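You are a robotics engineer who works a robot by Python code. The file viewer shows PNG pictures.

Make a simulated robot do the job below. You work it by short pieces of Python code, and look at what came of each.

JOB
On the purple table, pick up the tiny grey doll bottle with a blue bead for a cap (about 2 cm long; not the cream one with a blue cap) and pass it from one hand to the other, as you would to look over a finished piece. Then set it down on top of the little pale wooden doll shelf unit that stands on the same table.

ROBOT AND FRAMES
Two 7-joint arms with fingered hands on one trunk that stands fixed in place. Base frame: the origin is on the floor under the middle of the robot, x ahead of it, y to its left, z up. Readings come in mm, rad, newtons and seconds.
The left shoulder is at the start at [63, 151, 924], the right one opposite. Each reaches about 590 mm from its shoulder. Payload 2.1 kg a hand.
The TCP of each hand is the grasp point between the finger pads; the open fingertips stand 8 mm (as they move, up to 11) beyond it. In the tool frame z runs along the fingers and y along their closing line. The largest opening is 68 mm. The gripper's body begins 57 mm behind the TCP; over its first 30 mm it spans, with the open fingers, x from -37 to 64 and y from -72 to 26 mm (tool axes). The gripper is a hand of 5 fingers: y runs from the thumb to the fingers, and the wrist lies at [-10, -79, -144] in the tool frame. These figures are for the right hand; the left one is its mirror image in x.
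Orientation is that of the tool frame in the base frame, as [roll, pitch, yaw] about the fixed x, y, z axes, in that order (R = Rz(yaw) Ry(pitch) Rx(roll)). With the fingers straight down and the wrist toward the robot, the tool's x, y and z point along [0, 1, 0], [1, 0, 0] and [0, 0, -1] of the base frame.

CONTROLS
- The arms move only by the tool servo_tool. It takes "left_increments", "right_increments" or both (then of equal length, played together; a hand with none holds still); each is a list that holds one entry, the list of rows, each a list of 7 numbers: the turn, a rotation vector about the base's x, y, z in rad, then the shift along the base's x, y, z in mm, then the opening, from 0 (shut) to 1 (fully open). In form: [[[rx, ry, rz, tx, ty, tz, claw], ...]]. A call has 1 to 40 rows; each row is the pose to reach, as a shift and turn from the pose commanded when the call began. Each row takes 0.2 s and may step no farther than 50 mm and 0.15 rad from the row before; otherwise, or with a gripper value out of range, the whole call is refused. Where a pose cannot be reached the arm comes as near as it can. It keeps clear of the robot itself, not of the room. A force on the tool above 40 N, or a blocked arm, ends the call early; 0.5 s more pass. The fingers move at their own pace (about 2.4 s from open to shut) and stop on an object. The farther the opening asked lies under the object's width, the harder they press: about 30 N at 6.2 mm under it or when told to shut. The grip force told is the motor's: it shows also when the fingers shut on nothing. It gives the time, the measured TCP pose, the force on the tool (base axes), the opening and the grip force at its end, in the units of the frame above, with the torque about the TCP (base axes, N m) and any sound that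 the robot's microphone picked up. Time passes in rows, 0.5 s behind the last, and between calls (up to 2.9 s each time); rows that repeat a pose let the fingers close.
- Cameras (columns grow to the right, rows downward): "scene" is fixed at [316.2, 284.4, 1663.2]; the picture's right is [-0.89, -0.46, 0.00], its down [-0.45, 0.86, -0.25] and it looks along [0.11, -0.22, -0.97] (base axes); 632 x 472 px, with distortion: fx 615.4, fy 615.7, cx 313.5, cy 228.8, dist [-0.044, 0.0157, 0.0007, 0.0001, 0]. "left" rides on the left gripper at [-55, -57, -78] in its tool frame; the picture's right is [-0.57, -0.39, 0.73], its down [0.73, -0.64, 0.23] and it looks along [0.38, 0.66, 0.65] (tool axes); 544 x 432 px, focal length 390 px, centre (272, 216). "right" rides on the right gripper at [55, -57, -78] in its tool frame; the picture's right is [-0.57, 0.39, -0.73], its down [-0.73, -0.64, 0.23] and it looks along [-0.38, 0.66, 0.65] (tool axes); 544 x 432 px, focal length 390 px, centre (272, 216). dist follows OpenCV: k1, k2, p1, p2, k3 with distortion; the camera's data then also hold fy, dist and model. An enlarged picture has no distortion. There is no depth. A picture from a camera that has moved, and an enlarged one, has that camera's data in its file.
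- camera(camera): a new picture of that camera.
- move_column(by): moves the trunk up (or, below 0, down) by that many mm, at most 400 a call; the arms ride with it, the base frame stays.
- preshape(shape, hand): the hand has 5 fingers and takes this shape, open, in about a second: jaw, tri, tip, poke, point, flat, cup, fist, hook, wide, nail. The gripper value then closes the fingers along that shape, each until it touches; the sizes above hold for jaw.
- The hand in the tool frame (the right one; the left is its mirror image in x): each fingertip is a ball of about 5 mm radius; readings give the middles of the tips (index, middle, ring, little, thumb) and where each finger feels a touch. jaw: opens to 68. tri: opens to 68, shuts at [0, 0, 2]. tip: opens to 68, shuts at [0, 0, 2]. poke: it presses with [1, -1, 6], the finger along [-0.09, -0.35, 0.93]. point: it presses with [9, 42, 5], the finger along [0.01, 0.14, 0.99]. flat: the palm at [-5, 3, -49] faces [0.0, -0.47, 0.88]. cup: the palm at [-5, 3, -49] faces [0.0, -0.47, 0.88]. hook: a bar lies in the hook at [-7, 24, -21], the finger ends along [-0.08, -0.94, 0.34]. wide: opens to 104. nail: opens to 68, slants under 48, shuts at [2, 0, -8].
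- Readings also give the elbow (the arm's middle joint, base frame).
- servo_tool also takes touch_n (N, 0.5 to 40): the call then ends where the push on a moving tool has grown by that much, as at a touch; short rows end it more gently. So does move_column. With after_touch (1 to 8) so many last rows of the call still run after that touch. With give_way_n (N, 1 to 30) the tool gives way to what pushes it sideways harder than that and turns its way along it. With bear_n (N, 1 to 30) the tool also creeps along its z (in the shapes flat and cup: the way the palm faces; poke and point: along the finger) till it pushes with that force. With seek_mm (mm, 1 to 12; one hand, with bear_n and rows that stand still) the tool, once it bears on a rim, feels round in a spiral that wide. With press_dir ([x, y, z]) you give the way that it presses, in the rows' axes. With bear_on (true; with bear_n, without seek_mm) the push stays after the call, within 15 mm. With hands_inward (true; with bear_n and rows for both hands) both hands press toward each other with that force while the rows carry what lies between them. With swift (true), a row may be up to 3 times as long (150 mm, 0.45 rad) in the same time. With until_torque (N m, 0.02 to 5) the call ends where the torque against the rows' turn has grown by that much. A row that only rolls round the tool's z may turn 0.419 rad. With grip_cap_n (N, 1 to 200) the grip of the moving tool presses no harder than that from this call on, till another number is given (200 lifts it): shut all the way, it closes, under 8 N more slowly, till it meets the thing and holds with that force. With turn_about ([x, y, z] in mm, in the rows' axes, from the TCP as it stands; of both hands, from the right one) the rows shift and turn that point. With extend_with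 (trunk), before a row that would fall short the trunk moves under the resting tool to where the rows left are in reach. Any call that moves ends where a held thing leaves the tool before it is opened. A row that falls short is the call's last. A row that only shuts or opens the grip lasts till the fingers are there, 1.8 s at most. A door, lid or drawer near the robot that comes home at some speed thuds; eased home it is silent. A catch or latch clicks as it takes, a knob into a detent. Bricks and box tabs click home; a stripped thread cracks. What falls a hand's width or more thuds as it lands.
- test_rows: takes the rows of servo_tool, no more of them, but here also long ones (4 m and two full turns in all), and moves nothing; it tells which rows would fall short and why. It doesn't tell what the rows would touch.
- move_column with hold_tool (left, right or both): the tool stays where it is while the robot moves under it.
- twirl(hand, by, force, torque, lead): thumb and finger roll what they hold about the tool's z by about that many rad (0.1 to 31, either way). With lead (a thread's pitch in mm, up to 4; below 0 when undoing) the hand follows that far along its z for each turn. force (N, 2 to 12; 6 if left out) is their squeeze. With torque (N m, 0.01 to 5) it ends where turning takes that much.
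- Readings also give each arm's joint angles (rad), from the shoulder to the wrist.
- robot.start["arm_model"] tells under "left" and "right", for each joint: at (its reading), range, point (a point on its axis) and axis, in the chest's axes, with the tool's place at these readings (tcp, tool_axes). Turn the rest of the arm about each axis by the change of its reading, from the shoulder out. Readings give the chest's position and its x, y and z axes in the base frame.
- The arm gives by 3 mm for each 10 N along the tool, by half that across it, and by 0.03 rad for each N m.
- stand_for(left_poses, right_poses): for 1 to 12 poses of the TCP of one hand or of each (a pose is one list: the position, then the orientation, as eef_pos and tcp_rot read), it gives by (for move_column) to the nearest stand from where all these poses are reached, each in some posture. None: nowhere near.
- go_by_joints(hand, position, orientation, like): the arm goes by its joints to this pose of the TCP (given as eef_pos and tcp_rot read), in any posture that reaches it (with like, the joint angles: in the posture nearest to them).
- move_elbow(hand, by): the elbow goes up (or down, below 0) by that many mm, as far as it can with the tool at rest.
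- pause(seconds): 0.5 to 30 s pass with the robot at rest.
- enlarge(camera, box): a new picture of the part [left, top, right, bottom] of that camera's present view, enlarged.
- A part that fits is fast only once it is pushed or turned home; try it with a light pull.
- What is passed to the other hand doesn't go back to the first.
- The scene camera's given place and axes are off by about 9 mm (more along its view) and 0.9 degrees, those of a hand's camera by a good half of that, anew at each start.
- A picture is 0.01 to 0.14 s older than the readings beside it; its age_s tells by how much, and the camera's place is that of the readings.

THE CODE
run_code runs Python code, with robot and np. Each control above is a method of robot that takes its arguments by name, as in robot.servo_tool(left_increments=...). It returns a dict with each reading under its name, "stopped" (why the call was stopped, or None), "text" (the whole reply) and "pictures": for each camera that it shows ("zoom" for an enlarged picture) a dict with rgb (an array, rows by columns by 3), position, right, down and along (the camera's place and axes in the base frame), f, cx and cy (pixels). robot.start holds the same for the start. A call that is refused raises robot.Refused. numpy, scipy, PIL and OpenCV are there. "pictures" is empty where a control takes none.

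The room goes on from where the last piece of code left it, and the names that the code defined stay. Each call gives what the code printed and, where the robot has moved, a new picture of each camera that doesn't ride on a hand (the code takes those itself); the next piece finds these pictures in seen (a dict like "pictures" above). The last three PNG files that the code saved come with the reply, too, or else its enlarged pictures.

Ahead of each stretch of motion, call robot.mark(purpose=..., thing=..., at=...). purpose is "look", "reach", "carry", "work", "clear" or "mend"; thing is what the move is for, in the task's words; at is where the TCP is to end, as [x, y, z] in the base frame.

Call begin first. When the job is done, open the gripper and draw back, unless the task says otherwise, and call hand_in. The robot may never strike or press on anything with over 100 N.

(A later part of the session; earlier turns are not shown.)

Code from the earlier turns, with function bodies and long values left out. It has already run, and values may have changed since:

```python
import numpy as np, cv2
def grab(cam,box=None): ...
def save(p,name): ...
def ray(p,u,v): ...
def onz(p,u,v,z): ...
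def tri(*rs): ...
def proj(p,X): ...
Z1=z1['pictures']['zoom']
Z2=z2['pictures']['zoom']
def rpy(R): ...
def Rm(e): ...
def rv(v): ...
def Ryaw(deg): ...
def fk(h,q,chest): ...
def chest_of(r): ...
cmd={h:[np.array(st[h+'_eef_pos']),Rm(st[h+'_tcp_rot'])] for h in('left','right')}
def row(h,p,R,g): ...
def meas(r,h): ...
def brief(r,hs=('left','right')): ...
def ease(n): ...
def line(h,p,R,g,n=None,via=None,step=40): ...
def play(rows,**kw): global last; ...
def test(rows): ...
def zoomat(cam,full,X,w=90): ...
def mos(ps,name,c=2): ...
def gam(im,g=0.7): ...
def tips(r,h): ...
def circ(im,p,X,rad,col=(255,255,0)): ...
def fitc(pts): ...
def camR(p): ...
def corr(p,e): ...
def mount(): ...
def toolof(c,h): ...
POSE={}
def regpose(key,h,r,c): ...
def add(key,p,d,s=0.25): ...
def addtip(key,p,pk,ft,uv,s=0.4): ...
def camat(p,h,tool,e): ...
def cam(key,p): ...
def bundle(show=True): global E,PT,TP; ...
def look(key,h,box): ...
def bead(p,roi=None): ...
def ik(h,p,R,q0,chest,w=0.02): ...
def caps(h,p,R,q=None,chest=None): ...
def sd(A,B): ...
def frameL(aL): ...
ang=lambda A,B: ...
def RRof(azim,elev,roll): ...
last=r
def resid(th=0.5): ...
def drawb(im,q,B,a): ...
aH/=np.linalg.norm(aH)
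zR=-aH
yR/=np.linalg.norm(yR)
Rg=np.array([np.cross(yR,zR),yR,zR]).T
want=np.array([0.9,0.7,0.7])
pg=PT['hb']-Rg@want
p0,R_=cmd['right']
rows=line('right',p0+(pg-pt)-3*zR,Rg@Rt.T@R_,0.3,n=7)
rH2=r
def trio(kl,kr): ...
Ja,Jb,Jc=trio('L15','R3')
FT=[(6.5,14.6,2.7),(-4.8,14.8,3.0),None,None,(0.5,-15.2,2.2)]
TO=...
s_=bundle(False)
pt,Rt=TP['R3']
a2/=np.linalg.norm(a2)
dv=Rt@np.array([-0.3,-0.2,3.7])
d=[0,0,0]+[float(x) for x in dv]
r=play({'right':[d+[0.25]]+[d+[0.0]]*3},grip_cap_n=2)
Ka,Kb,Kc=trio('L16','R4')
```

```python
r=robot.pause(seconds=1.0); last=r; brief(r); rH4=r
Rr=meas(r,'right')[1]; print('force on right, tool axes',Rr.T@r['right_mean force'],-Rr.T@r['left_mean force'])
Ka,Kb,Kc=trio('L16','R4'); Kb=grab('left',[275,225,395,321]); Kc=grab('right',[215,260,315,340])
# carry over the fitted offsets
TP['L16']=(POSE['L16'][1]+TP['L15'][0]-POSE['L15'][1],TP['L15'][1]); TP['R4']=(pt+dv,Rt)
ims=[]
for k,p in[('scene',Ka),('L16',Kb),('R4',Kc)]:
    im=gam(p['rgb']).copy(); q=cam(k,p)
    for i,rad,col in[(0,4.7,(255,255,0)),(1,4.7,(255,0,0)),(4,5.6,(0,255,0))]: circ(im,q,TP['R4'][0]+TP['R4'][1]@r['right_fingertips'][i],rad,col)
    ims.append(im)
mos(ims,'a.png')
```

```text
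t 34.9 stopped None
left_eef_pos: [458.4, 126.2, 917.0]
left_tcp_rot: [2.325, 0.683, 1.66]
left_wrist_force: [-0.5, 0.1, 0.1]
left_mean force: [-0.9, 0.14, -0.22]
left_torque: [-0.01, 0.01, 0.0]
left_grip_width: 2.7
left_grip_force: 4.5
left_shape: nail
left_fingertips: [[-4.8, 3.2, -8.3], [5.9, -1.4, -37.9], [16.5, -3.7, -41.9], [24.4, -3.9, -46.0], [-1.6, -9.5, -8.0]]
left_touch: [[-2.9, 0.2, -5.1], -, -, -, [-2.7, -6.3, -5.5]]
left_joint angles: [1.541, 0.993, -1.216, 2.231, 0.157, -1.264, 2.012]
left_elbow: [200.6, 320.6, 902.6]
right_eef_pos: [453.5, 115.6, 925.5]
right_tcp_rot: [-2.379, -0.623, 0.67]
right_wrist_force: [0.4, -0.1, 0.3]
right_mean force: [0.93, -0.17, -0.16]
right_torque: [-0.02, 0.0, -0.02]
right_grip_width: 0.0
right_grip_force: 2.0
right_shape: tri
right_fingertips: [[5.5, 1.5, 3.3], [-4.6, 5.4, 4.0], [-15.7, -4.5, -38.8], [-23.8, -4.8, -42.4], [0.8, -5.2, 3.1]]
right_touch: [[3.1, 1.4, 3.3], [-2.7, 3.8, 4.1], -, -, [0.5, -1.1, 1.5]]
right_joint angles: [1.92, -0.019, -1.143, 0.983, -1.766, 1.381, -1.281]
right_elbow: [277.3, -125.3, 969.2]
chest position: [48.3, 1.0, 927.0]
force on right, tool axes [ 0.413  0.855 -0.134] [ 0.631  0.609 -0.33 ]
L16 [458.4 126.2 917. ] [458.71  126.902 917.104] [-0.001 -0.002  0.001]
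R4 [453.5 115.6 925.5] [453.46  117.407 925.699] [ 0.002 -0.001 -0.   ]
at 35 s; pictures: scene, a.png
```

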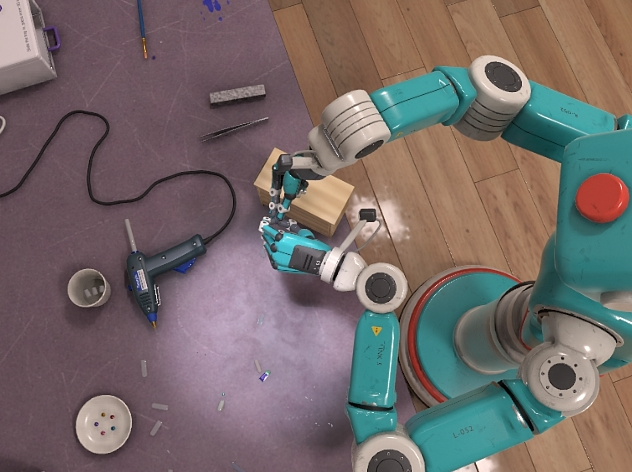

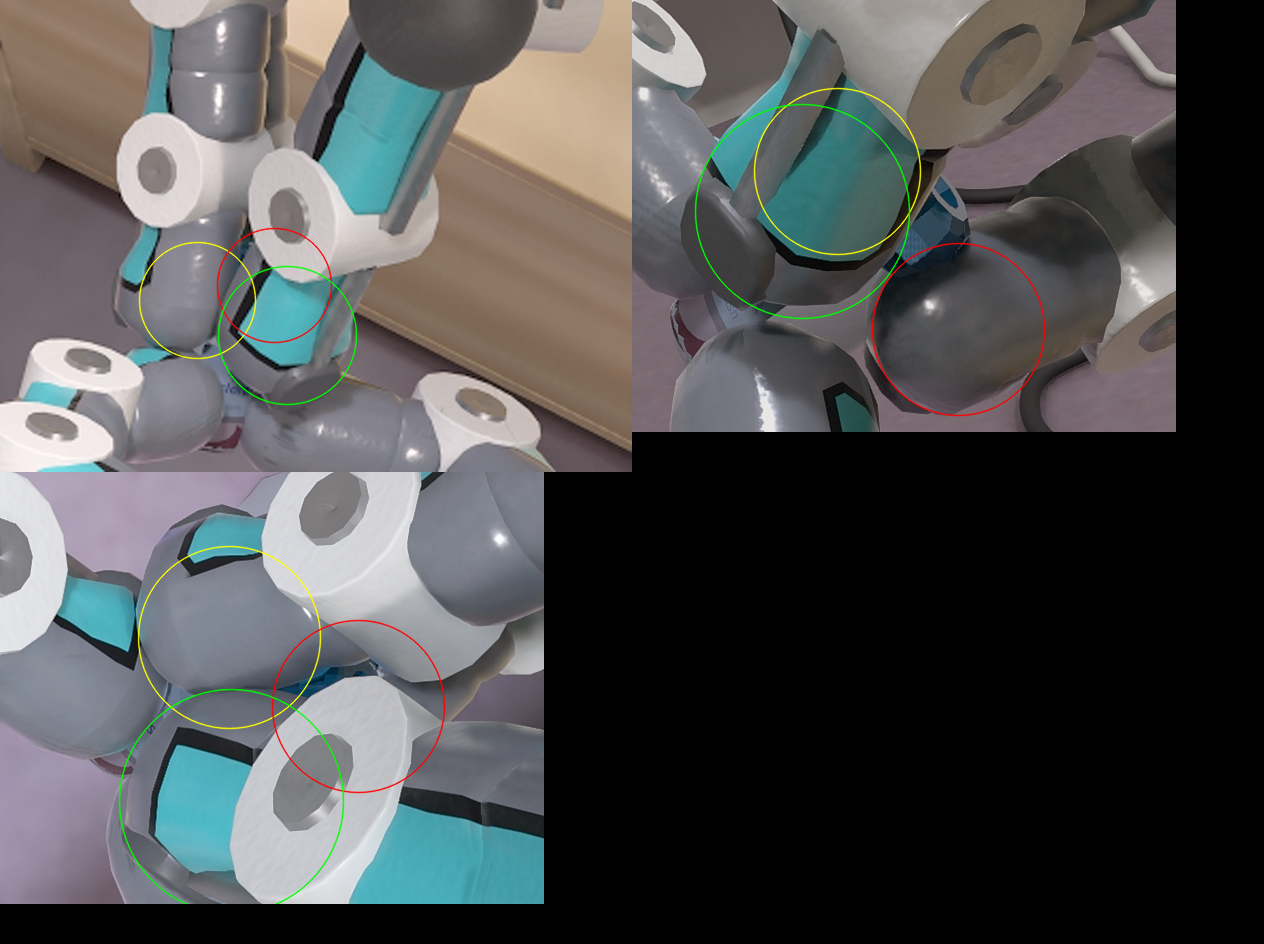

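```python
p4,R4=TP['R4']; tl=lambda X:R4.T@(X-p4)
X,e=tri(ray(cam('scene',Ka),176,293),ray(cam('R4',Kc),228,130)); print('index',tl(X),e)
X,e=tri(ray(cam('scene',Ka),285,335),ray(cam('R4',Kc),236,333),ray(cam('L16',Kb),172,197)); print('thumb',tl(X),e)
o,d_=ray(cam('L16',Kb),315,197); o=tl(o); d_=R4.T@d_
for y in(0,1,2): print('hole',o+d_*(y-o[1])/d_[1])
X,e=tri(ray(cam('L16',Kb),315,197),ray(cam('R4',Kc),382,205)); print('hole',tl(X),e)
o,d_=ray(cam('L16',Kb),320,332); o=tl(o); d_=R4.T@d_
print('middle',o+d_*(5.5-o[1])/d_[1])
for i in(0,4): print('left tip',tl(TP['L16'][0]+TP['L16'][1]@rH4['left_fingertips'][i]))
print(R4.T@TP['L16'][1])
```

```text
index [6.533 3.084 3.482] [0.05922202196893695, 0.059222021968823736]
thumb [ 1.091 -5.534  2.625] [0.3698415678642247, 0.26193048051086676, 0.1932250158975263]
hole [-1.535  0.    -1.973]
hole [-0.941  1.    -1.57 ]
hole [-0.347  2.    -1.168]
hole [-0.259  2.921 -1.417] [0.6442454404974722, 0.644245440497532]
middle [-4.45   5.5    4.454]
left tip [ 7.691 -3.187  9.502]
left tip [-5.07  -2.828 12.444]
[[-0.019  1.    -0.008]
 [ 0.056  0.009  0.998]
 [ 0.998  0.019 -0.056]]
at 35 s; pictures: none, as the robot has not moved
```

```python
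p0,R_=cmd['left']; back=R4[:,2]*26-R_[:,2]*4
robot.mark(purpose='clear',thing='tiny grey doll bottle, now in the right hand',at=[float(x) for x in p0+back])
rows=[[0,0,0,0,0,0,0.32]]+[row('left',p0+back*s_,R_,0.32) for s_ in (0.08,0.3,0.6,0.87,1)]
r=play({'left':rows}); brief(r); rH5=r
Lf=grab('left'); regpose('L17','left',r,Lf); Rf=grab('right'); regpose('R5','right',r,Rf)
Ma=grab('scene',[262,195,302,225]); Mb=zoomat('left',cam('L17',Lf),p4+R4@[0,1,7],120); Mc=grab('right',[195,260,315,355])
mos([gam(Ma['rgb']),gam(Mb['rgb']),gam(Mc['rgb']),Rf],'a.png')
```

```text
t 37.3 stopped None
left_eef_pos: [453.0, 148.0, 901.7]
left_tcp_rot: [2.325, 0.683, 1.66]
left_wrist_force: [-0.4, -0.1, -0.7]
left_torque: [-0.02, 0.01, 0.03]
left_grip_width: 23.0
left_grip_force: 0.0
left_shape: nail
left_fingertips: [[-0.9, 15.5, -7.2], [6.0, -2.5, -30.6], [15.6, -4.3, -37.1], [23.8, -4.7, -41.1], [-1.1, -16.7, -8.6]]
left_joint angles: [1.475, 1.105, -1.21, 2.26, 0.119, -1.171, 2.047]
left_elbow: [177.7, 336.0, 900.2]
right_eef_pos: [453.4, 115.7, 925.5]
right_tcp_rot: [-2.379, -0.623, 0.67]
right_wrist_force: [0.0, -0.3, 0.2]
right_torque: [0.01, -0.01, -0.01]
right_grip_width: 0.0
right_grip_force: 1.7
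right_shape: tri
right_fingertips: [[4.4, 1.9, 2.6], [-6.0, 4.9, 3.1], [-15.7, -4.5, -38.8], [-23.8, -4.8, -42.4], [0.7, -3.6, 2.5]]
right_touch: [[1.2, 2.5, 1.2], [-2.5, 2.5, 3.9], -, -, [0.5, -1.1, 2.4]]
right_joint angles: [1.92, -0.019, -1.143, 0.983, -1.766, 1.379, -1.281]
right_elbow: [276.4, -124.6, 969.1]
left joints allow a turn about the tool's z of: [5.934, -1.571]
chest position: [48.2, 1.7, 926.7]
L17 [453.  148.  901.7] [454.861 146.876 902.785] [ 0.    -0.001  0.001]
R5 [453.4 115.7 925.5] [453.436 117.549 925.705] [ 0.001 -0.002 -0.   ]
at 37 s; pictures: scene, a.png
```

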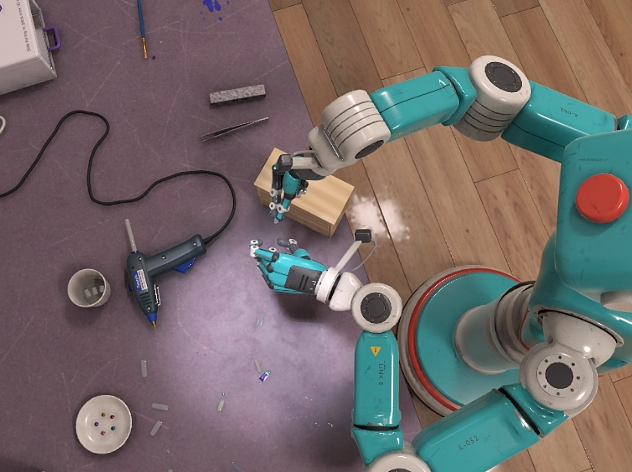

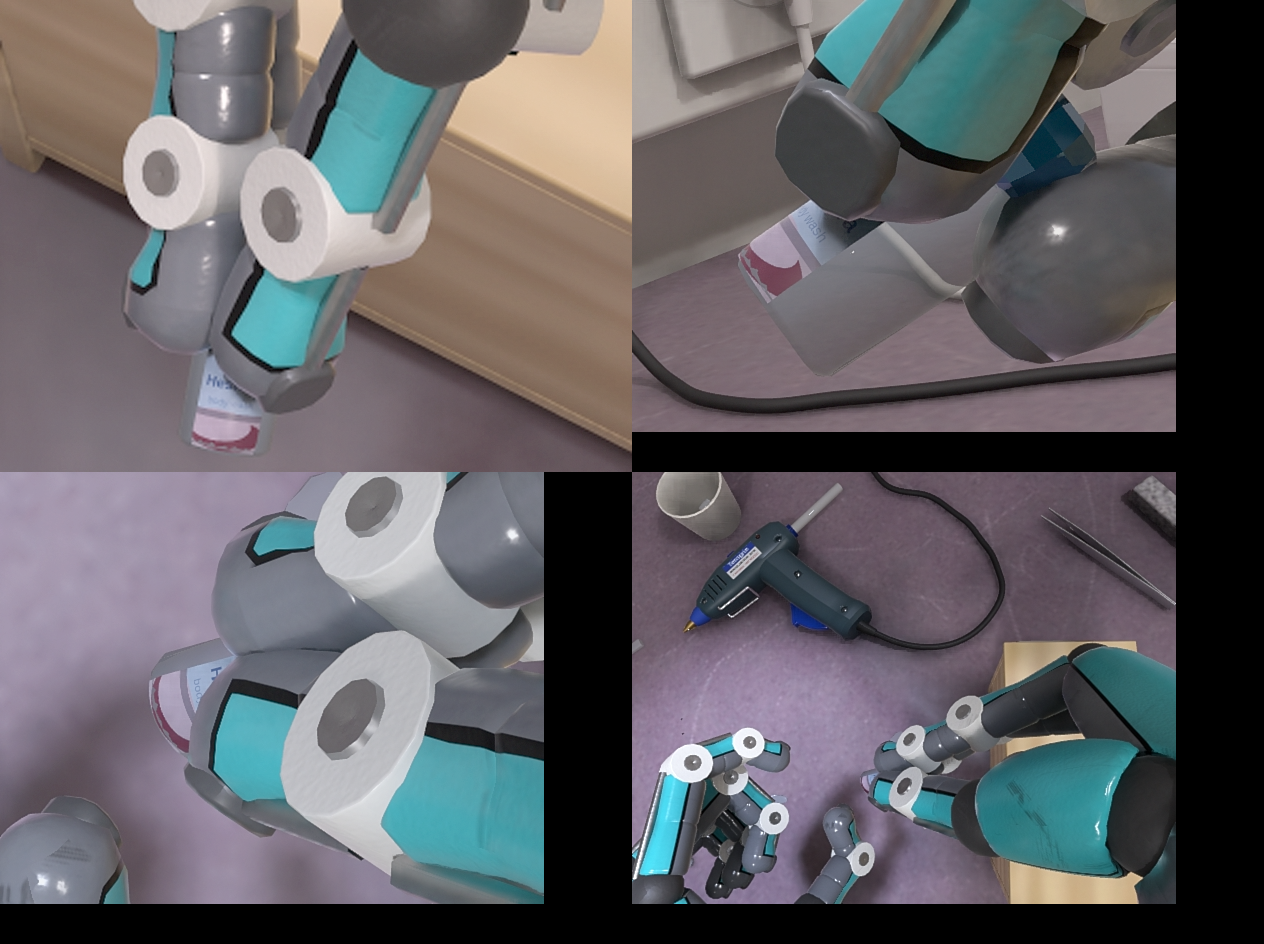

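```python
TP['R5']=TP['R4']; TP['L17']=(POSE['L17'][1],POSE['L17'][2])
def plane(k,p,a,b):
    q=cam(k,p); n=np.cross(ray(q,*a)[1],ray(q,*b)[1]); return n/np.linalg.norm(n)
N=np.array([plane('scene',Ma,(193,353),(182,437)),0.5*plane('scene',Ma,(272,412),(266,448)),plane('L17',Mb,(318,295),(193,374)),0.7*plane('L17',Mb,(173,200),(112,247)),0.6*plane('R5',Mc,(220,165),(162,183))])
a3=np.linalg.svd(N)[2][-1]; a3*=-np.sign(a3@R4[:,2]); print('axis in tool',R4.T@a3,N@a3)
F,e=tri(ray(cam('scene',Ma),223,440),ray(cam('L17',Mb),143,318)); print('foot',tl(F),e)
X,e=tri(ray(cam('scene',Ma),297,388),ray(cam('L17',Mb),200,152),ray(cam('R5',Mc),212,325)); print('thumb nail',tl(X),e)
mos([drawb(gam(p['rgb']).copy(),cam(k,p),F+15.6*a3,a3) for k,p in[('scene',Ma),('L17',Mb),('R5',Mc)]],'a.png')
Md=grab('right',[355,130,535,273]); save(Md,'b.png')
C4=np.array([onz(cam('scene',Z2),*uv,845.5) for uv in [(177,69),(94,213),(410,373),(490,224)]]); print(C4,C4.mean(0),PT['sh1'],PT['sh2'])
```

```text
axis in tool [-0.049  0.266 -0.963] [-0.016  0.009  0.026 -0.035  0.015]
foot [ 0.494 -0.227 15.306] [0.07638208269190931, 0.07638208269190204]
thumb nail [ 0.521 -8.12   6.508] [0.03657725576179224, 0.8421811625512131, 0.8381242648901022]
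[[517.624  15.349 845.5  ]
 [518.688  76.866 845.5  ]
 [392.594  79.22  845.5  ]
 [391.387  17.63  845.5  ]] [455.073  47.266 845.5  ] [517.895  15.12  844.316] [518.515  77.051 846.098]
at 37 s; pictures: a.png, b.png
```

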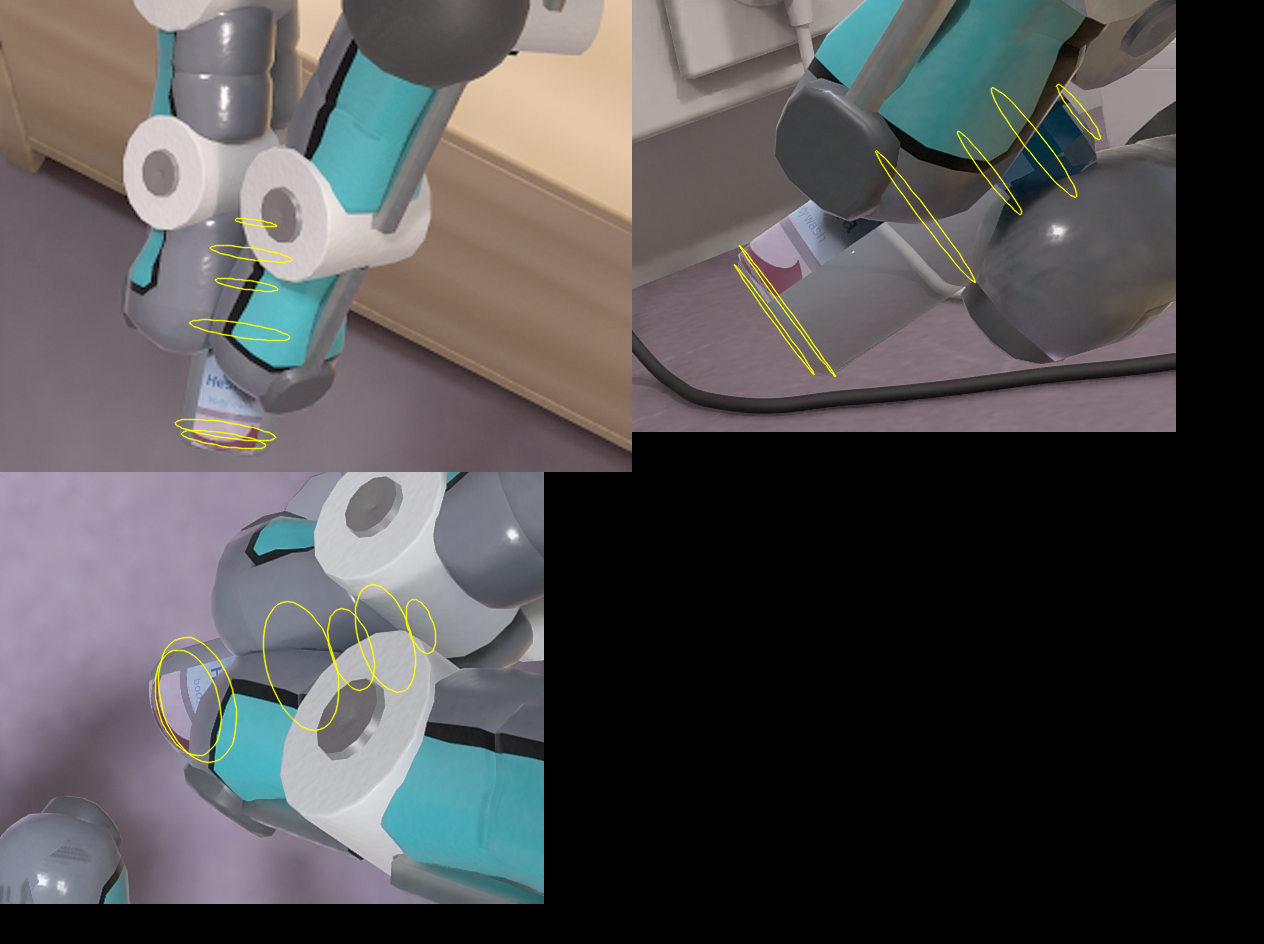

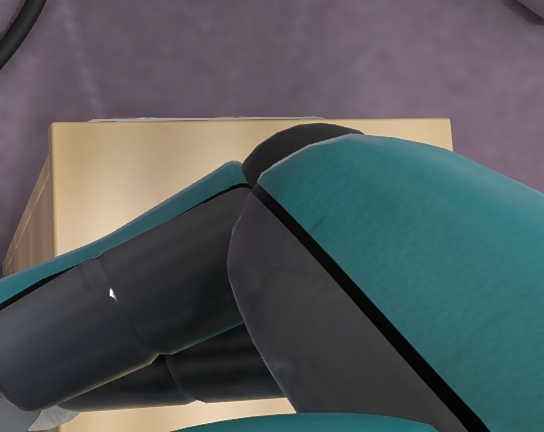

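```python
add('R5',Md,dict(sh2=(52,122),sh1=(451,118)),0.3)
print([onz(cam('R5',Md),*uv,845.5) for uv in[(52,122),(451,118)]])
aT=np.array([-0.04,0.245,-0.968]); aT/=np.linalg.norm(aT); fT=np.array([0.5,-0.2,15.7])
def align(a,b):
    v=np.cross(a,b); return rv(v/np.linalg.norm(v)*np.arccos(a@b))
Rp=Ryaw(15); Rp=align(Rp@aT,np.array([0,0,1.]))@Rp
spot=np.array([456,47.3,845.5]); pp=spot-Rp@fT; print(pp,ang(Rp,R4))
pr0,Rr0=cmd['right']; off=pr0-p4; Rpc=Rp@R4.T@Rr0; print(off)
rowsR=line('right',pp+off+[0,0,10],Rpc,0.0,n=14,via=pp+off+[0,8,55])
RLe=rv([0,0,-np.radians(42)])@cmd['left'][1]; pLe=np.array([390,215,935.])
rowsL=line('left',pLe,RLe,1.0,n=14)
test({'left':rowsL,'right':rowsR}); ch=chest_of(last)
ql,qr=np.array(last['left_joint angles']),np.array(last['right_joint angles'])
for a,b in zip(rowsL,rowsR):
    tl_=(cmd['left'][0]+a[3:6],rv(a[:3])@cmd['left'][1]); tr=(cmd['right'][0]+b[3:6],rv(b[:3])@cmd['right'][1])
    ql,el=ik('left',*tl_,ql,ch); qr,er=ik('right',*tr,qr,ch); CL=caps('left',*tl_,ql,ch); CR=caps('right',*tr,qr,ch)
    print(tr[0].round(),ql.round(1),qr.round(1),'clear %.0f'%sd(CL,CR),'low %.0f %.0f'%tuple(min(min(a[2],b[2])-r for a,b,r in C[:-1]) for C in (CL,CR)))
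qe=camat(Lf,'left',(pLe,RLe),E['left']); print(proj(qe,spot),qe['position'],sd(CR,[(spot,qe['position'],0)]))
```

```text
[array([518.108,  76.554, 845.5  ]), array([516.556,  15.265, 845.5  ])]
[452.433  46.479 860.777] 79.40154901107297
[2.048 1.483 1.534]
every row is in reach
left fingertips at the last pose, as now bent (base frame): [[400.0, 219.0, 947.0], [380.0, 243.0, 945.0], [381.0, 254.0, 941.0], [383.0, 262.0, 938.0], [372.0, 221.0, 929.0]]
right fingertips at the last pose, as now bent (base frame): [[454.0, 52.0, 868.0], [460.0, 42.0, 870.0], [443.0, 29.0, 908.0], [444.0, 21.0, 912.0], [450.0, 46.0, 867.0]]
[455. 112. 926.] [ 1.5  1.1 -1.2  2.3  0.2 -1.1  2. ] [ 1.9 -0.  -1.2  1.  -1.8  1.4 -1.3] clear 41 low 856 909
[455. 105. 925.] [ 1.5  1.2 -1.2  2.3  0.2 -1.   2. ] [ 1.9  0.  -1.2  1.  -1.8  1.4 -1.4] clear 48 low 859 909
[455.  98. 923.] [ 1.5  1.3 -1.2  2.3  0.2 -0.9  2. ] [ 1.9  0.  -1.2  1.  -1.8  1.4 -1.4] clear 55 low 862 910
[455.  90. 920.] [ 1.5  1.3 -1.2  2.3  0.3 -0.8  2. ] [ 1.9  0.  -1.2  1.1 -1.8  1.4 -1.5] clear 64 low 866 910
[455.  83. 917.] [ 1.5  1.4 -1.2  2.3  0.3 -0.7  2. ] [ 2.   0.1 -1.2  1.1 -1.8  1.4 -1.6] clear 75 low 870 910
[455.  76. 913.] [ 1.5  1.4 -1.2  2.2  0.4 -0.5  1.9] [ 2.   0.1 -1.3  1.2 -1.9  1.4 -1.6] clear 88 low 874 909
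[455.  69. 908.] [ 1.5  1.5 -1.2  2.2  0.5 -0.4  1.8] [ 2.   0.1 -1.3  1.3 -1.9  1.4 -1.7] clear 100 low 877 908
[455.  63. 903.] [ 1.5  1.5 -1.2  2.2  0.8 -0.3  1.5] [ 2.   0.2 -1.3  1.3 -1.9  1.4 -1.8] clear 101 low 880 907
[455.  59. 898.] [ 1.5  1.6 -1.2  2.1  1.2 -0.2  1.1] [ 2.   0.2 -1.4  1.4 -2.   1.4 -1.8] clear 102 low 882 901
[455.  55. 892.] [ 1.6  1.6 -1.2  2.1  1.8 -0.2  0.5] [ 2.   0.2 -1.4  1.4 -2.   1.4 -1.9] clear 104 low 883 894
[455.  52. 886.] [ 1.6  1.6 -1.3  2.   2.3 -0.3  0. ] [ 2.   0.2 -1.4  1.5 -2.1  1.3 -1.9] clear 106 low 883 886
[454.  50. 881.] [ 1.6  1.6 -1.3  2.   2.5 -0.3 -0.2] [ 2.   0.2 -1.5  1.5 -2.1  1.3 -1.9] clear 109 low 883 880
[454.  49. 876.] [ 1.7  1.6 -1.3  1.9  2.6 -0.4 -0.3] [ 2.   0.2 -1.5  1.6 -2.2  1.3 -2. ] clear 113 low 883 874
[454.  48. 872.] [ 1.7  1.6 -1.3  1.9  2.7 -0.5 -0.4] [ 2.   0.2 -1.5  1.6 -2.2  1.3 -2. ] clear 117 low 883 869
[540.056 295.317] [297.508 247.657 978.428] 28.532979686462063
at 37 s; pictures: scene
```

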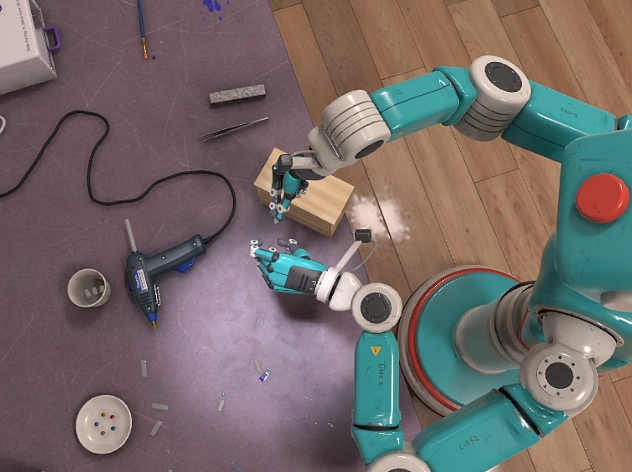

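```python
q0=np.array(last['left_joint angles']); out=[]
for x in (350,375,400):
  for y in (170,195):
    for z in (910,940):
      for yw in (15,25):
        for pit in (0,15):
            Rl=rv([0,0,-np.radians(yw)])@rv([0,np.radians(pit),0])@cmd['left'][1]; p_=np.array([x,y,z],float)
            qe=camat(Lf,'left',(p_,Rl),E['left']); uv=proj(qe,spot)
            if uv[0]>515: continue
            q_,e_=ik('left',p_,Rl,q0,ch); C=caps('left',p_,Rl,q_,ch)
            print(x,y,z,yw,pit,uv.round(),q_.round(2),'%.3f dq %.2f clear %.0f vis %.0f'%(e_,np.linalg.norm(q_-q0),sd(C,CR),sd(CR,[(spot,qe['position'],0)])),qe['position'].round())
```

```text
350 170 910 25 0 [512. 268.] [ 1.26  1.81 -1.05  2.41  0.35 -0.12  2.03] 0.112 dq 1.32 clear 75 vis 22 [252. 174. 953.]
350 170 910 25 15 [499. 196.] [ 1.62  1.69 -1.11  2.41  1.32 -0.64  1.22] 0.039 dq 1.67 clear 72 vis 17 [265. 168. 975.]
350 170 940 25 15 [503. 238.] [ 1.7   1.64 -1.03  2.4   1.38 -0.77  1.25] 0.002 dq 1.67 clear 75 vis 8 [ 265.  168. 1005.]
at 37 s; pictures: none, as the robot has not moved
```

```python
rowsL=line('left',[415,250,925],cmd['left'][1],1.0,n=14)
test({'left':rowsL,'right':rowsR})
robot.mark(purpose='carry',thing='tiny grey doll bottle, to the top of the pale wooden doll shelf unit',at=[float(x) for x in pp])
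r=play({'left':rowsL,'right':rowsR}); brief(r); rP1=r
Rf=grab('right'); regpose('R6','right',r,Rf)
Nc=grab('right',[195,260,315,355]); Na=grab('scene',[255,150,355,225])
mos([gam(Mc['rgb']),gam(Nc['rgb']),Rf,Na],'a.png')
```

```text
every row is in reach
left fingertips at the last pose, as now bent (base frame): [[419.0, 260.0, 937.0], [389.0, 265.0, 935.0], [382.0, 274.0, 931.0], [378.0, 281.0, 928.0], [397.0, 243.0, 919.0]]
right fingertips at the last pose, as now bent (base frame): [[454.0, 52.0, 868.0], [460.0, 42.0, 870.0], [443.0, 29.0, 908.0], [444.0, 21.0, 912.0], [450.0, 46.0, 867.0]]
t 40.5 stopped None
left_eef_pos: [414.4, 250.7, 923.7]
left_tcp_rot: [2.325, 0.683, 1.66]
left_wrist_force: [-0.3, -0.2, 0.6]
left_torque: [-0.01, 0.0, -0.03]
left_grip_width: 68.1
left_grip_force: 0.0
left_shape: nail
left_fingertips: [[-0.4, 37.8, 0.6], [6.0, -2.5, -30.6], [15.6, -4.3, -37.1], [23.8, -4.7, -41.1], [0.0, -39.2, 0.3]]
left_joint angles: [1.442, 1.635, -1.122, 2.283, 0.323, -0.696, 2.028]
left_elbow: [73.8, 370.3, 933.5]
right_eef_pos: [452.5, 47.5, 871.0]
right_tcp_rot: [2.892, 0.039, 1.834]
right_wrist_force: [-0.1, 1.1, -0.1]
right_torque: [-0.04, -0.01, 0.01]
right_grip_width: 0.0
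right_grip_force: 2.2
right_shape: tri
right_fingertips: [[6.2, 2.3, 3.0], [-5.2, 5.8, 2.8], [-15.7, -4.5, -38.8], [-23.8, -4.8, -42.4], [-0.4, -3.3, 2.6]]
right_touch: [[1.9, 1.6, 1.7], [-3.3, 3.7, 2.7], -, -, [-0.1, -0.7, 2.3]]
right_joint angles: [1.969, 0.25, -1.522, 1.602, -2.197, 1.295, -1.974]
right_elbow: [275.4, -181.6, 967.3]
left joints allow a turn about the tool's z of: [0.524, -1.92]
right joints allow a turn about the tool's z of: [1.396, -0.698]
chest position: [48.2, 1.2, 927.0]
R6 [452.5  47.5 871. ] [452.084  49.511 870.851] [ 0.001 -0.002  0.002]
at 40 s; pictures: scene, a.png
```

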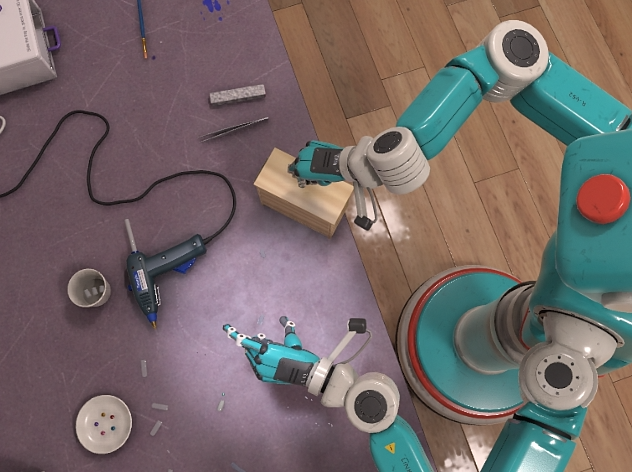

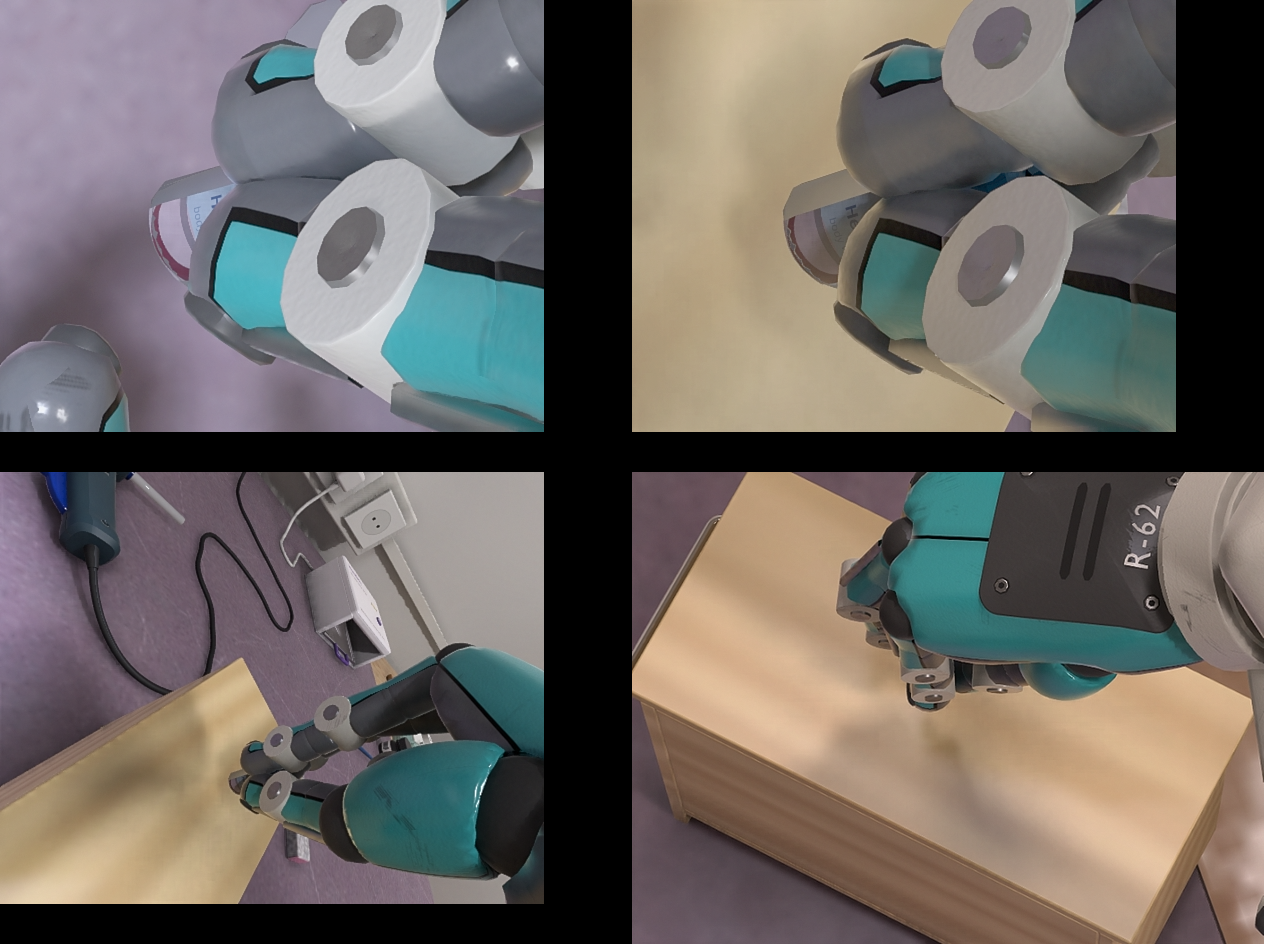

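```python
Nd=grab('right',[200,150,290,222]); save(Nd,'a.png')
Ne=grab('right',[205,280,295,352]); save(gam(Ne['rgb'],0.6),'b.png')
add('R6',Rf,dict(sh2=(243,185.5)),0.4)
keep=dict(TP); s_=bundle(False); print(s_.cost,PT['sh1'],PT['sh2'],TP['R6'][0]); print('foot',TP['R6'][0]+TP['R6'][1]@fT,TP['R6'][1]@aT)
```

```text
42.0509187306447 [517.98   15.018 843.182] [519.025  77.279 844.123] [452.431  48.348 871.196]
foot [456.008  49.207 855.924] [-0.001 -0.001  1.   ]
at 40 s; pictures: a.png, b.png
```

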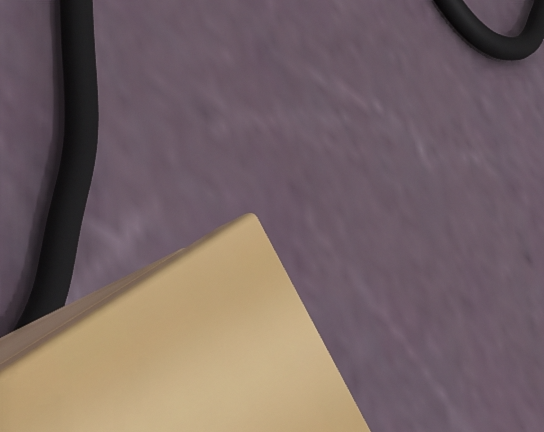

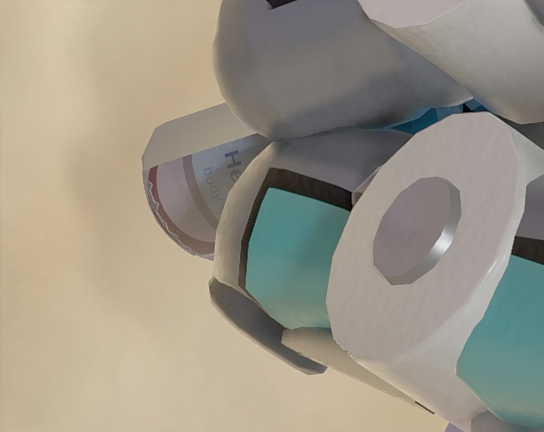

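```python
zs=[3,6,8.3,9.5]+list(np.arange(10,14.1,0.4))
r=play({'right':[[0,0,0,0,0,-float(z),0.0] for z in zs]},touch_n=0.5); brief(r,('right',))
Rf=grab('right'); regpose('R7','right',r,Rf)
Oc=grab('right',[195,260,315,355]); Od=grab('right',[180,135,270,207])
mos([gam(Nc['rgb']),gam(Oc['rgb']),Rf,Od],'a.png')
```

```text
t 43.6 stopped stopped in row 13 (right hand): the force on the tool changed by as much as was asked; the commanded pose now lies on the row's line, as far along as the tool got
right_eef_pos: [453.4, 46.0, 857.7]
right_tcp_rot: [2.892, 0.037, 1.833]
right_wrist_force: [0.2, -0.4, -0.5]
right_torque: [-0.01, 0.02, 0.02]
right_grip_width: 0.0
right_grip_force: 1.8
right_shape: tri
right_fingertips: [[4.8, 1.9, 2.4], [-6.5, 4.6, 3.1], [-15.7, -4.5, -38.8], [-23.8, -4.8, -42.4], [1.4, -3.0, 2.6]]
right_touch: [[1.6, 1.9, 3.4], [-3.9, 3.9, 3.3], -, -, [-0.2, 0.0, 3.1]]
right_joint angles: [1.941, 0.258, -1.541, 1.62, -2.231, 1.279, -1.95]
right_elbow: [277.4, -179.5, 963.4]
right joints allow a turn about the tool's z of: [1.396, -0.698]
chest position: [48.1, 1.3, 927.1]
stopped in row 13 (right hand): the force on the tool changed by as much as was asked; the commanded pose now lies on the row's line, as far along as the tool got
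R7 [453.4  46.  857.7] [452.686  46.87  858.797] [-0.    -0.002 -0.   ]
at 44 s; pictures: scene, a.png
```

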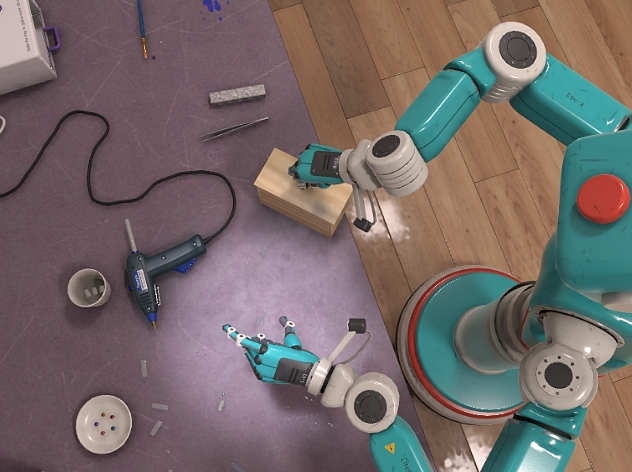

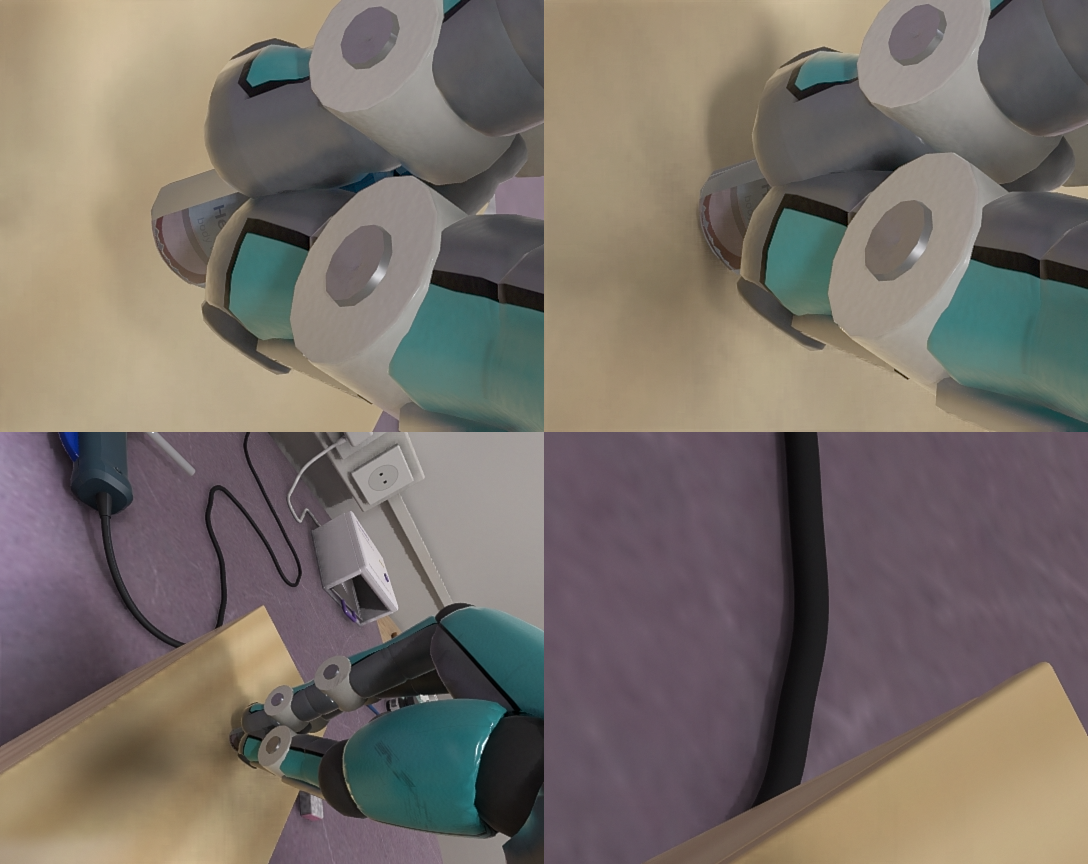

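```python
robot.mark(purpose='clear',thing='tiny grey doll bottle standing on the doll shelf unit',at=[420,-40,970])
r=play({'right':[[0,0,0,0,0,0,0.28]]}); brief(r,('right',))
Rf=grab('right'); regpose('R8','right',r,Rf)
Pc=grab('right',[195,250,335,361])
mos([Rf,gam(Pc['rgb'])],'a.png')
```

```text
t 44.8 stopped None
right_eef_pos: [453.5, 46.0, 857.5]
right_tcp_rot: [2.894, 0.037, 1.833]
right_wrist_force: [1.0, 0.0, -0.8]
right_mean force: [0.04, -0.11, 0.44]
right_torque: [-0.01, -0.01, 0.0]
right_grip_width: 19.9
right_grip_force: 0.1
right_shape: tri
right_fingertips: [[6.4, 15.3, 3.0], [-5.7, 14.7, 3.4], [-16.4, -5.0, -37.1], [-23.8, -5.0, -41.0], [0.8, -14.7, 1.7]]
right_joint angles: [1.941, 0.258, -1.543, 1.62, -2.231, 1.279, -1.95]
right_elbow: [277.4, -179.5, 963.4]
right joints allow a turn about the tool's z of: [1.396, -0.698]
chest position: [48.2, 1.2, 927.0]
R8 [453.5  46.  857.5] [452.78   46.862 858.592] [-0.001 -0.    -0.   ]
at 45 s; pictures: scene, a.png
```

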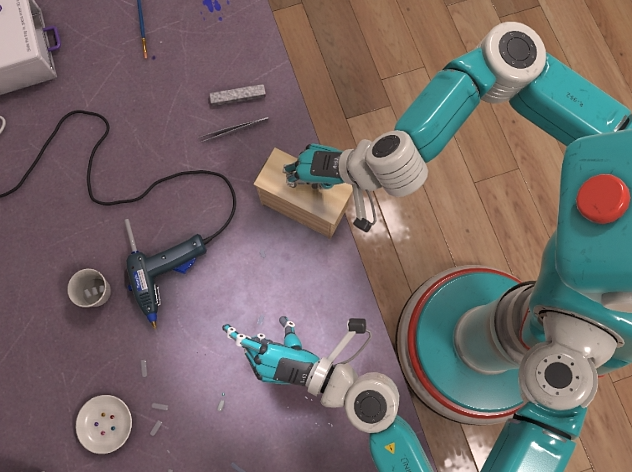

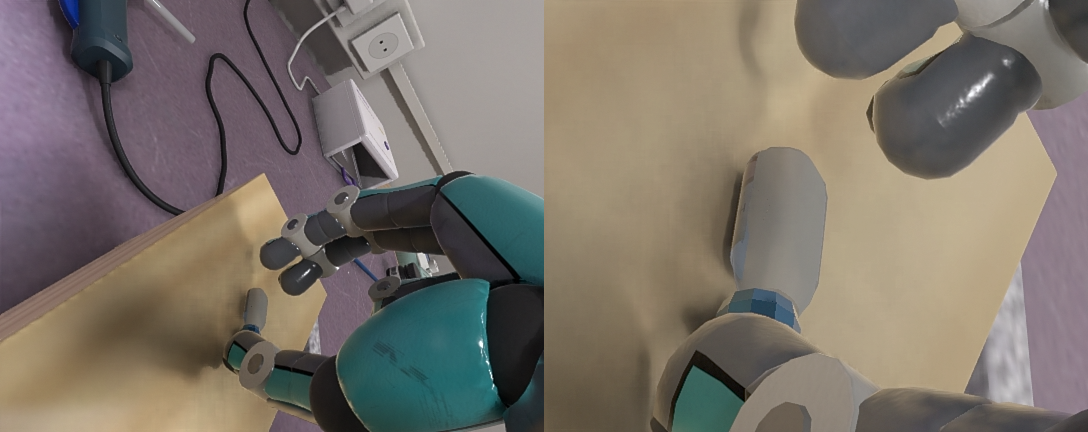

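```python
q=cam('R8',Pc); print('foot',onz(q,240,178,847.5),'bead',onz(q,218,325,847.5))
T=POSE['R8'][1:]; print((np.array(last['right_fingertips'])@T[1].T+T[0])[[0,1,4]])
p0,R_=cmd['right']
pts=[(0,0,4,0.28),(0,0,13,0.28),(0,-1,27,0.32),(-2,-6,44,0.4),(-7,-17,61,0.5),(-14,-34,76,0.6),(-23,-55,88,0.7),(-32,-77,96,0.8),(-39,-95,101,0.9),(-43,-105,103,1.0),(-45,-110,104,1.0)]
rows=[[0,0,0,x,y,z,g] for x,y,z,g in pts]
robot.mark(purpose='clear',thing='tiny grey doll bottle on the doll shelf unit',at=[float(v) for v in p0+[-45,-110,104]])
test({'right':rows})
r=play({'right':rows}); brief(r,('right',))
Qa=grab('scene',[245,140,365,240]); save(Qa,'a.png')
Qb=grab('scene',[130,340,290,460]); mos([Z1,Qb],'b.png')
Rf=grab('right'); regpose('R9','right',r,Rf); save(Rf,'c.png')
```

```text
foot [463.244  47.012 847.5  ] bead [451.578  41.375 847.5  ]
[[466.509  56.676 858.652]
 [469.183  44.853 858.561]
 [439.621  43.428 852.769]]
every row is in reach
right fingertips at the last pose, as now bent (base frame): [[421.0, -54.0, 963.0], [424.0, -65.0, 964.0], [398.0, -81.0, 998.0], [399.0, -89.0, 1002.0], [394.0, -67.0, 957.0]]
t 47.5 stopped None
right_eef_pos: [407.4, -64.1, 962.9]
right_tcp_rot: [2.892, 0.037, 1.833]
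right_wrist_force: [-1.1, -0.7, 0.8]
right_torque: [-0.01, -0.03, 0.01]
right_grip_width: 64.3
right_grip_force: 0.0
right_shape: tri
right_fingertips: [[6.2, 37.6, 1.5], [-5.7, 38.5, 2.8], [-16.4, -5.0, -37.1], [-23.8, -5.0, -41.0], [0.1, -39.6, 1.4]]
right_joint angles: [2.166, 0.696, -1.316, 1.888, -1.862, 1.457, -2.203]
right_elbow: [230.0, -272.2, 1001.7]
right joints allow a turn about the tool's z of: [2.269, -0.524]
chest position: [47.5, 0.9, 928.4]
R9 [407.4 -64.1 962.9] [407.983 -61.408 963.054] [ 0.001 -0.003  0.001]
at 47 s; pictures: scene, a.png, b.png, c.png
```

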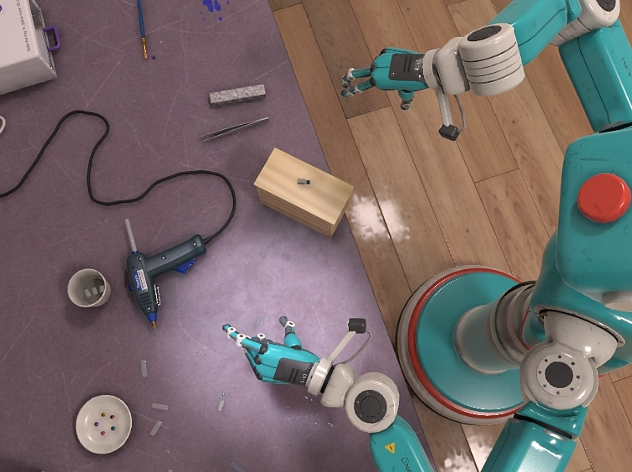

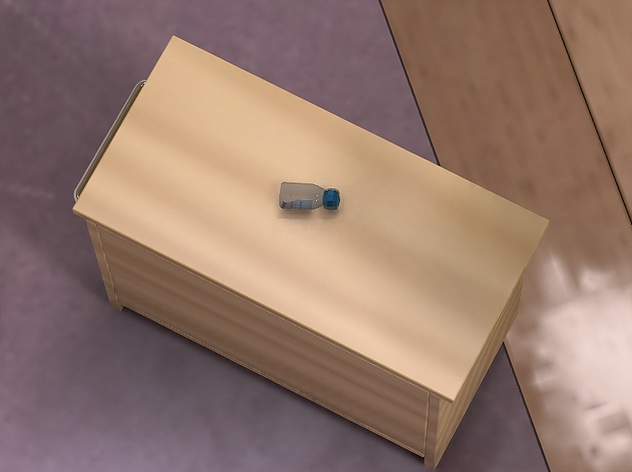

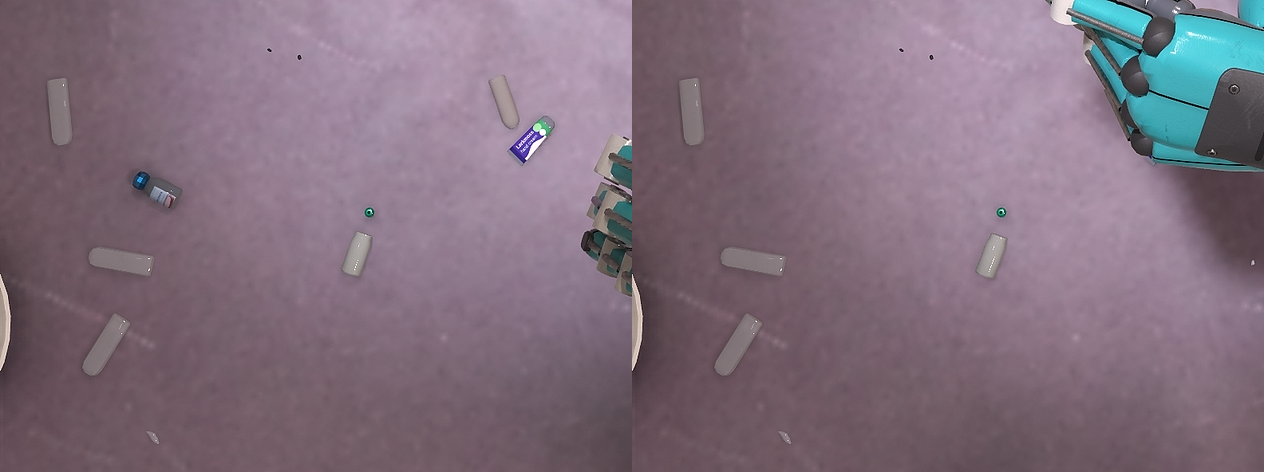

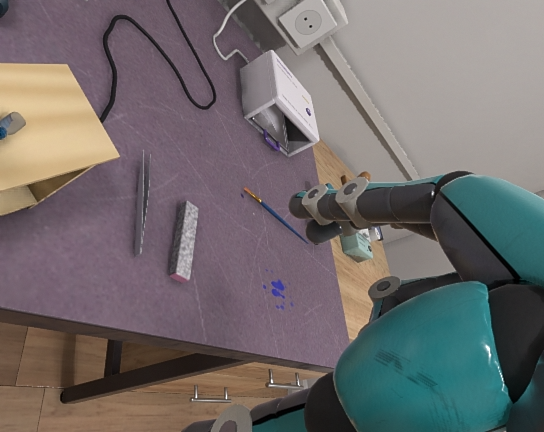

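```python
b0=bead(Qa); r=robot.pause(seconds=1.5); Qc=grab('scene',[245,140,365,240]); b1=bead(Qc); print(b0,b1)
print('bead',onz(cam('scene',Qc),*b1[:2],847.5),'foot',onz(cam('scene',Qc),280,196,847.5))
Z3=grab('scene',[230,130,390,250]); mos([Z2,Z3],'a.png')
```

```text
[330.393 198.082   7.356] [330.412 198.091   7.367]
bead [451.824  40.829 847.5  ] foot [465.4    46.909 847.5  ]
at 49 s; pictures: scene, a.png
```

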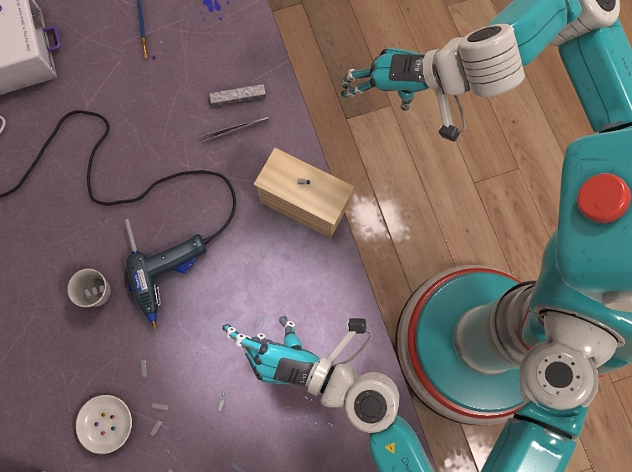

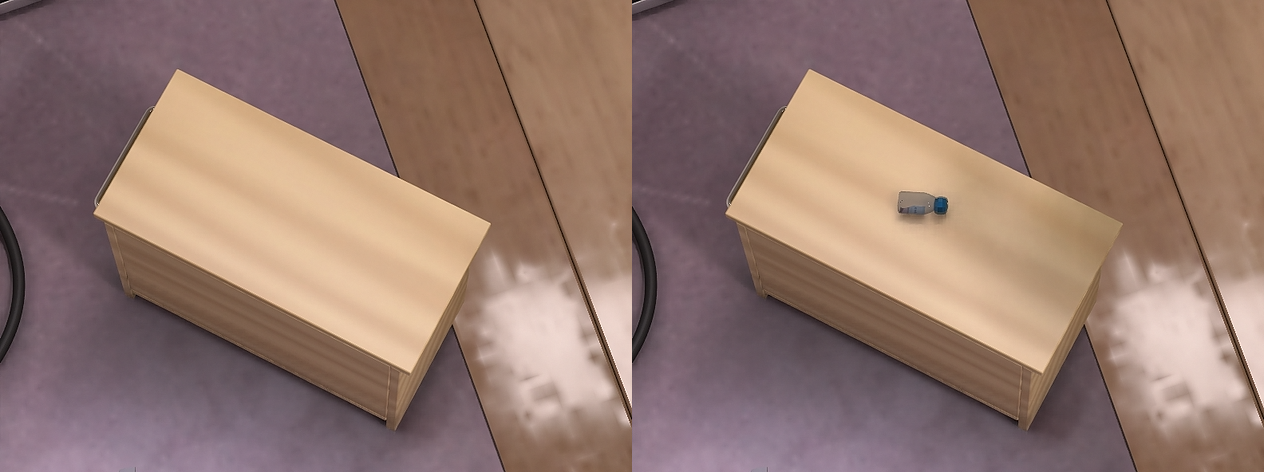

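Request:
hand_in()

```text
Handed in.
```

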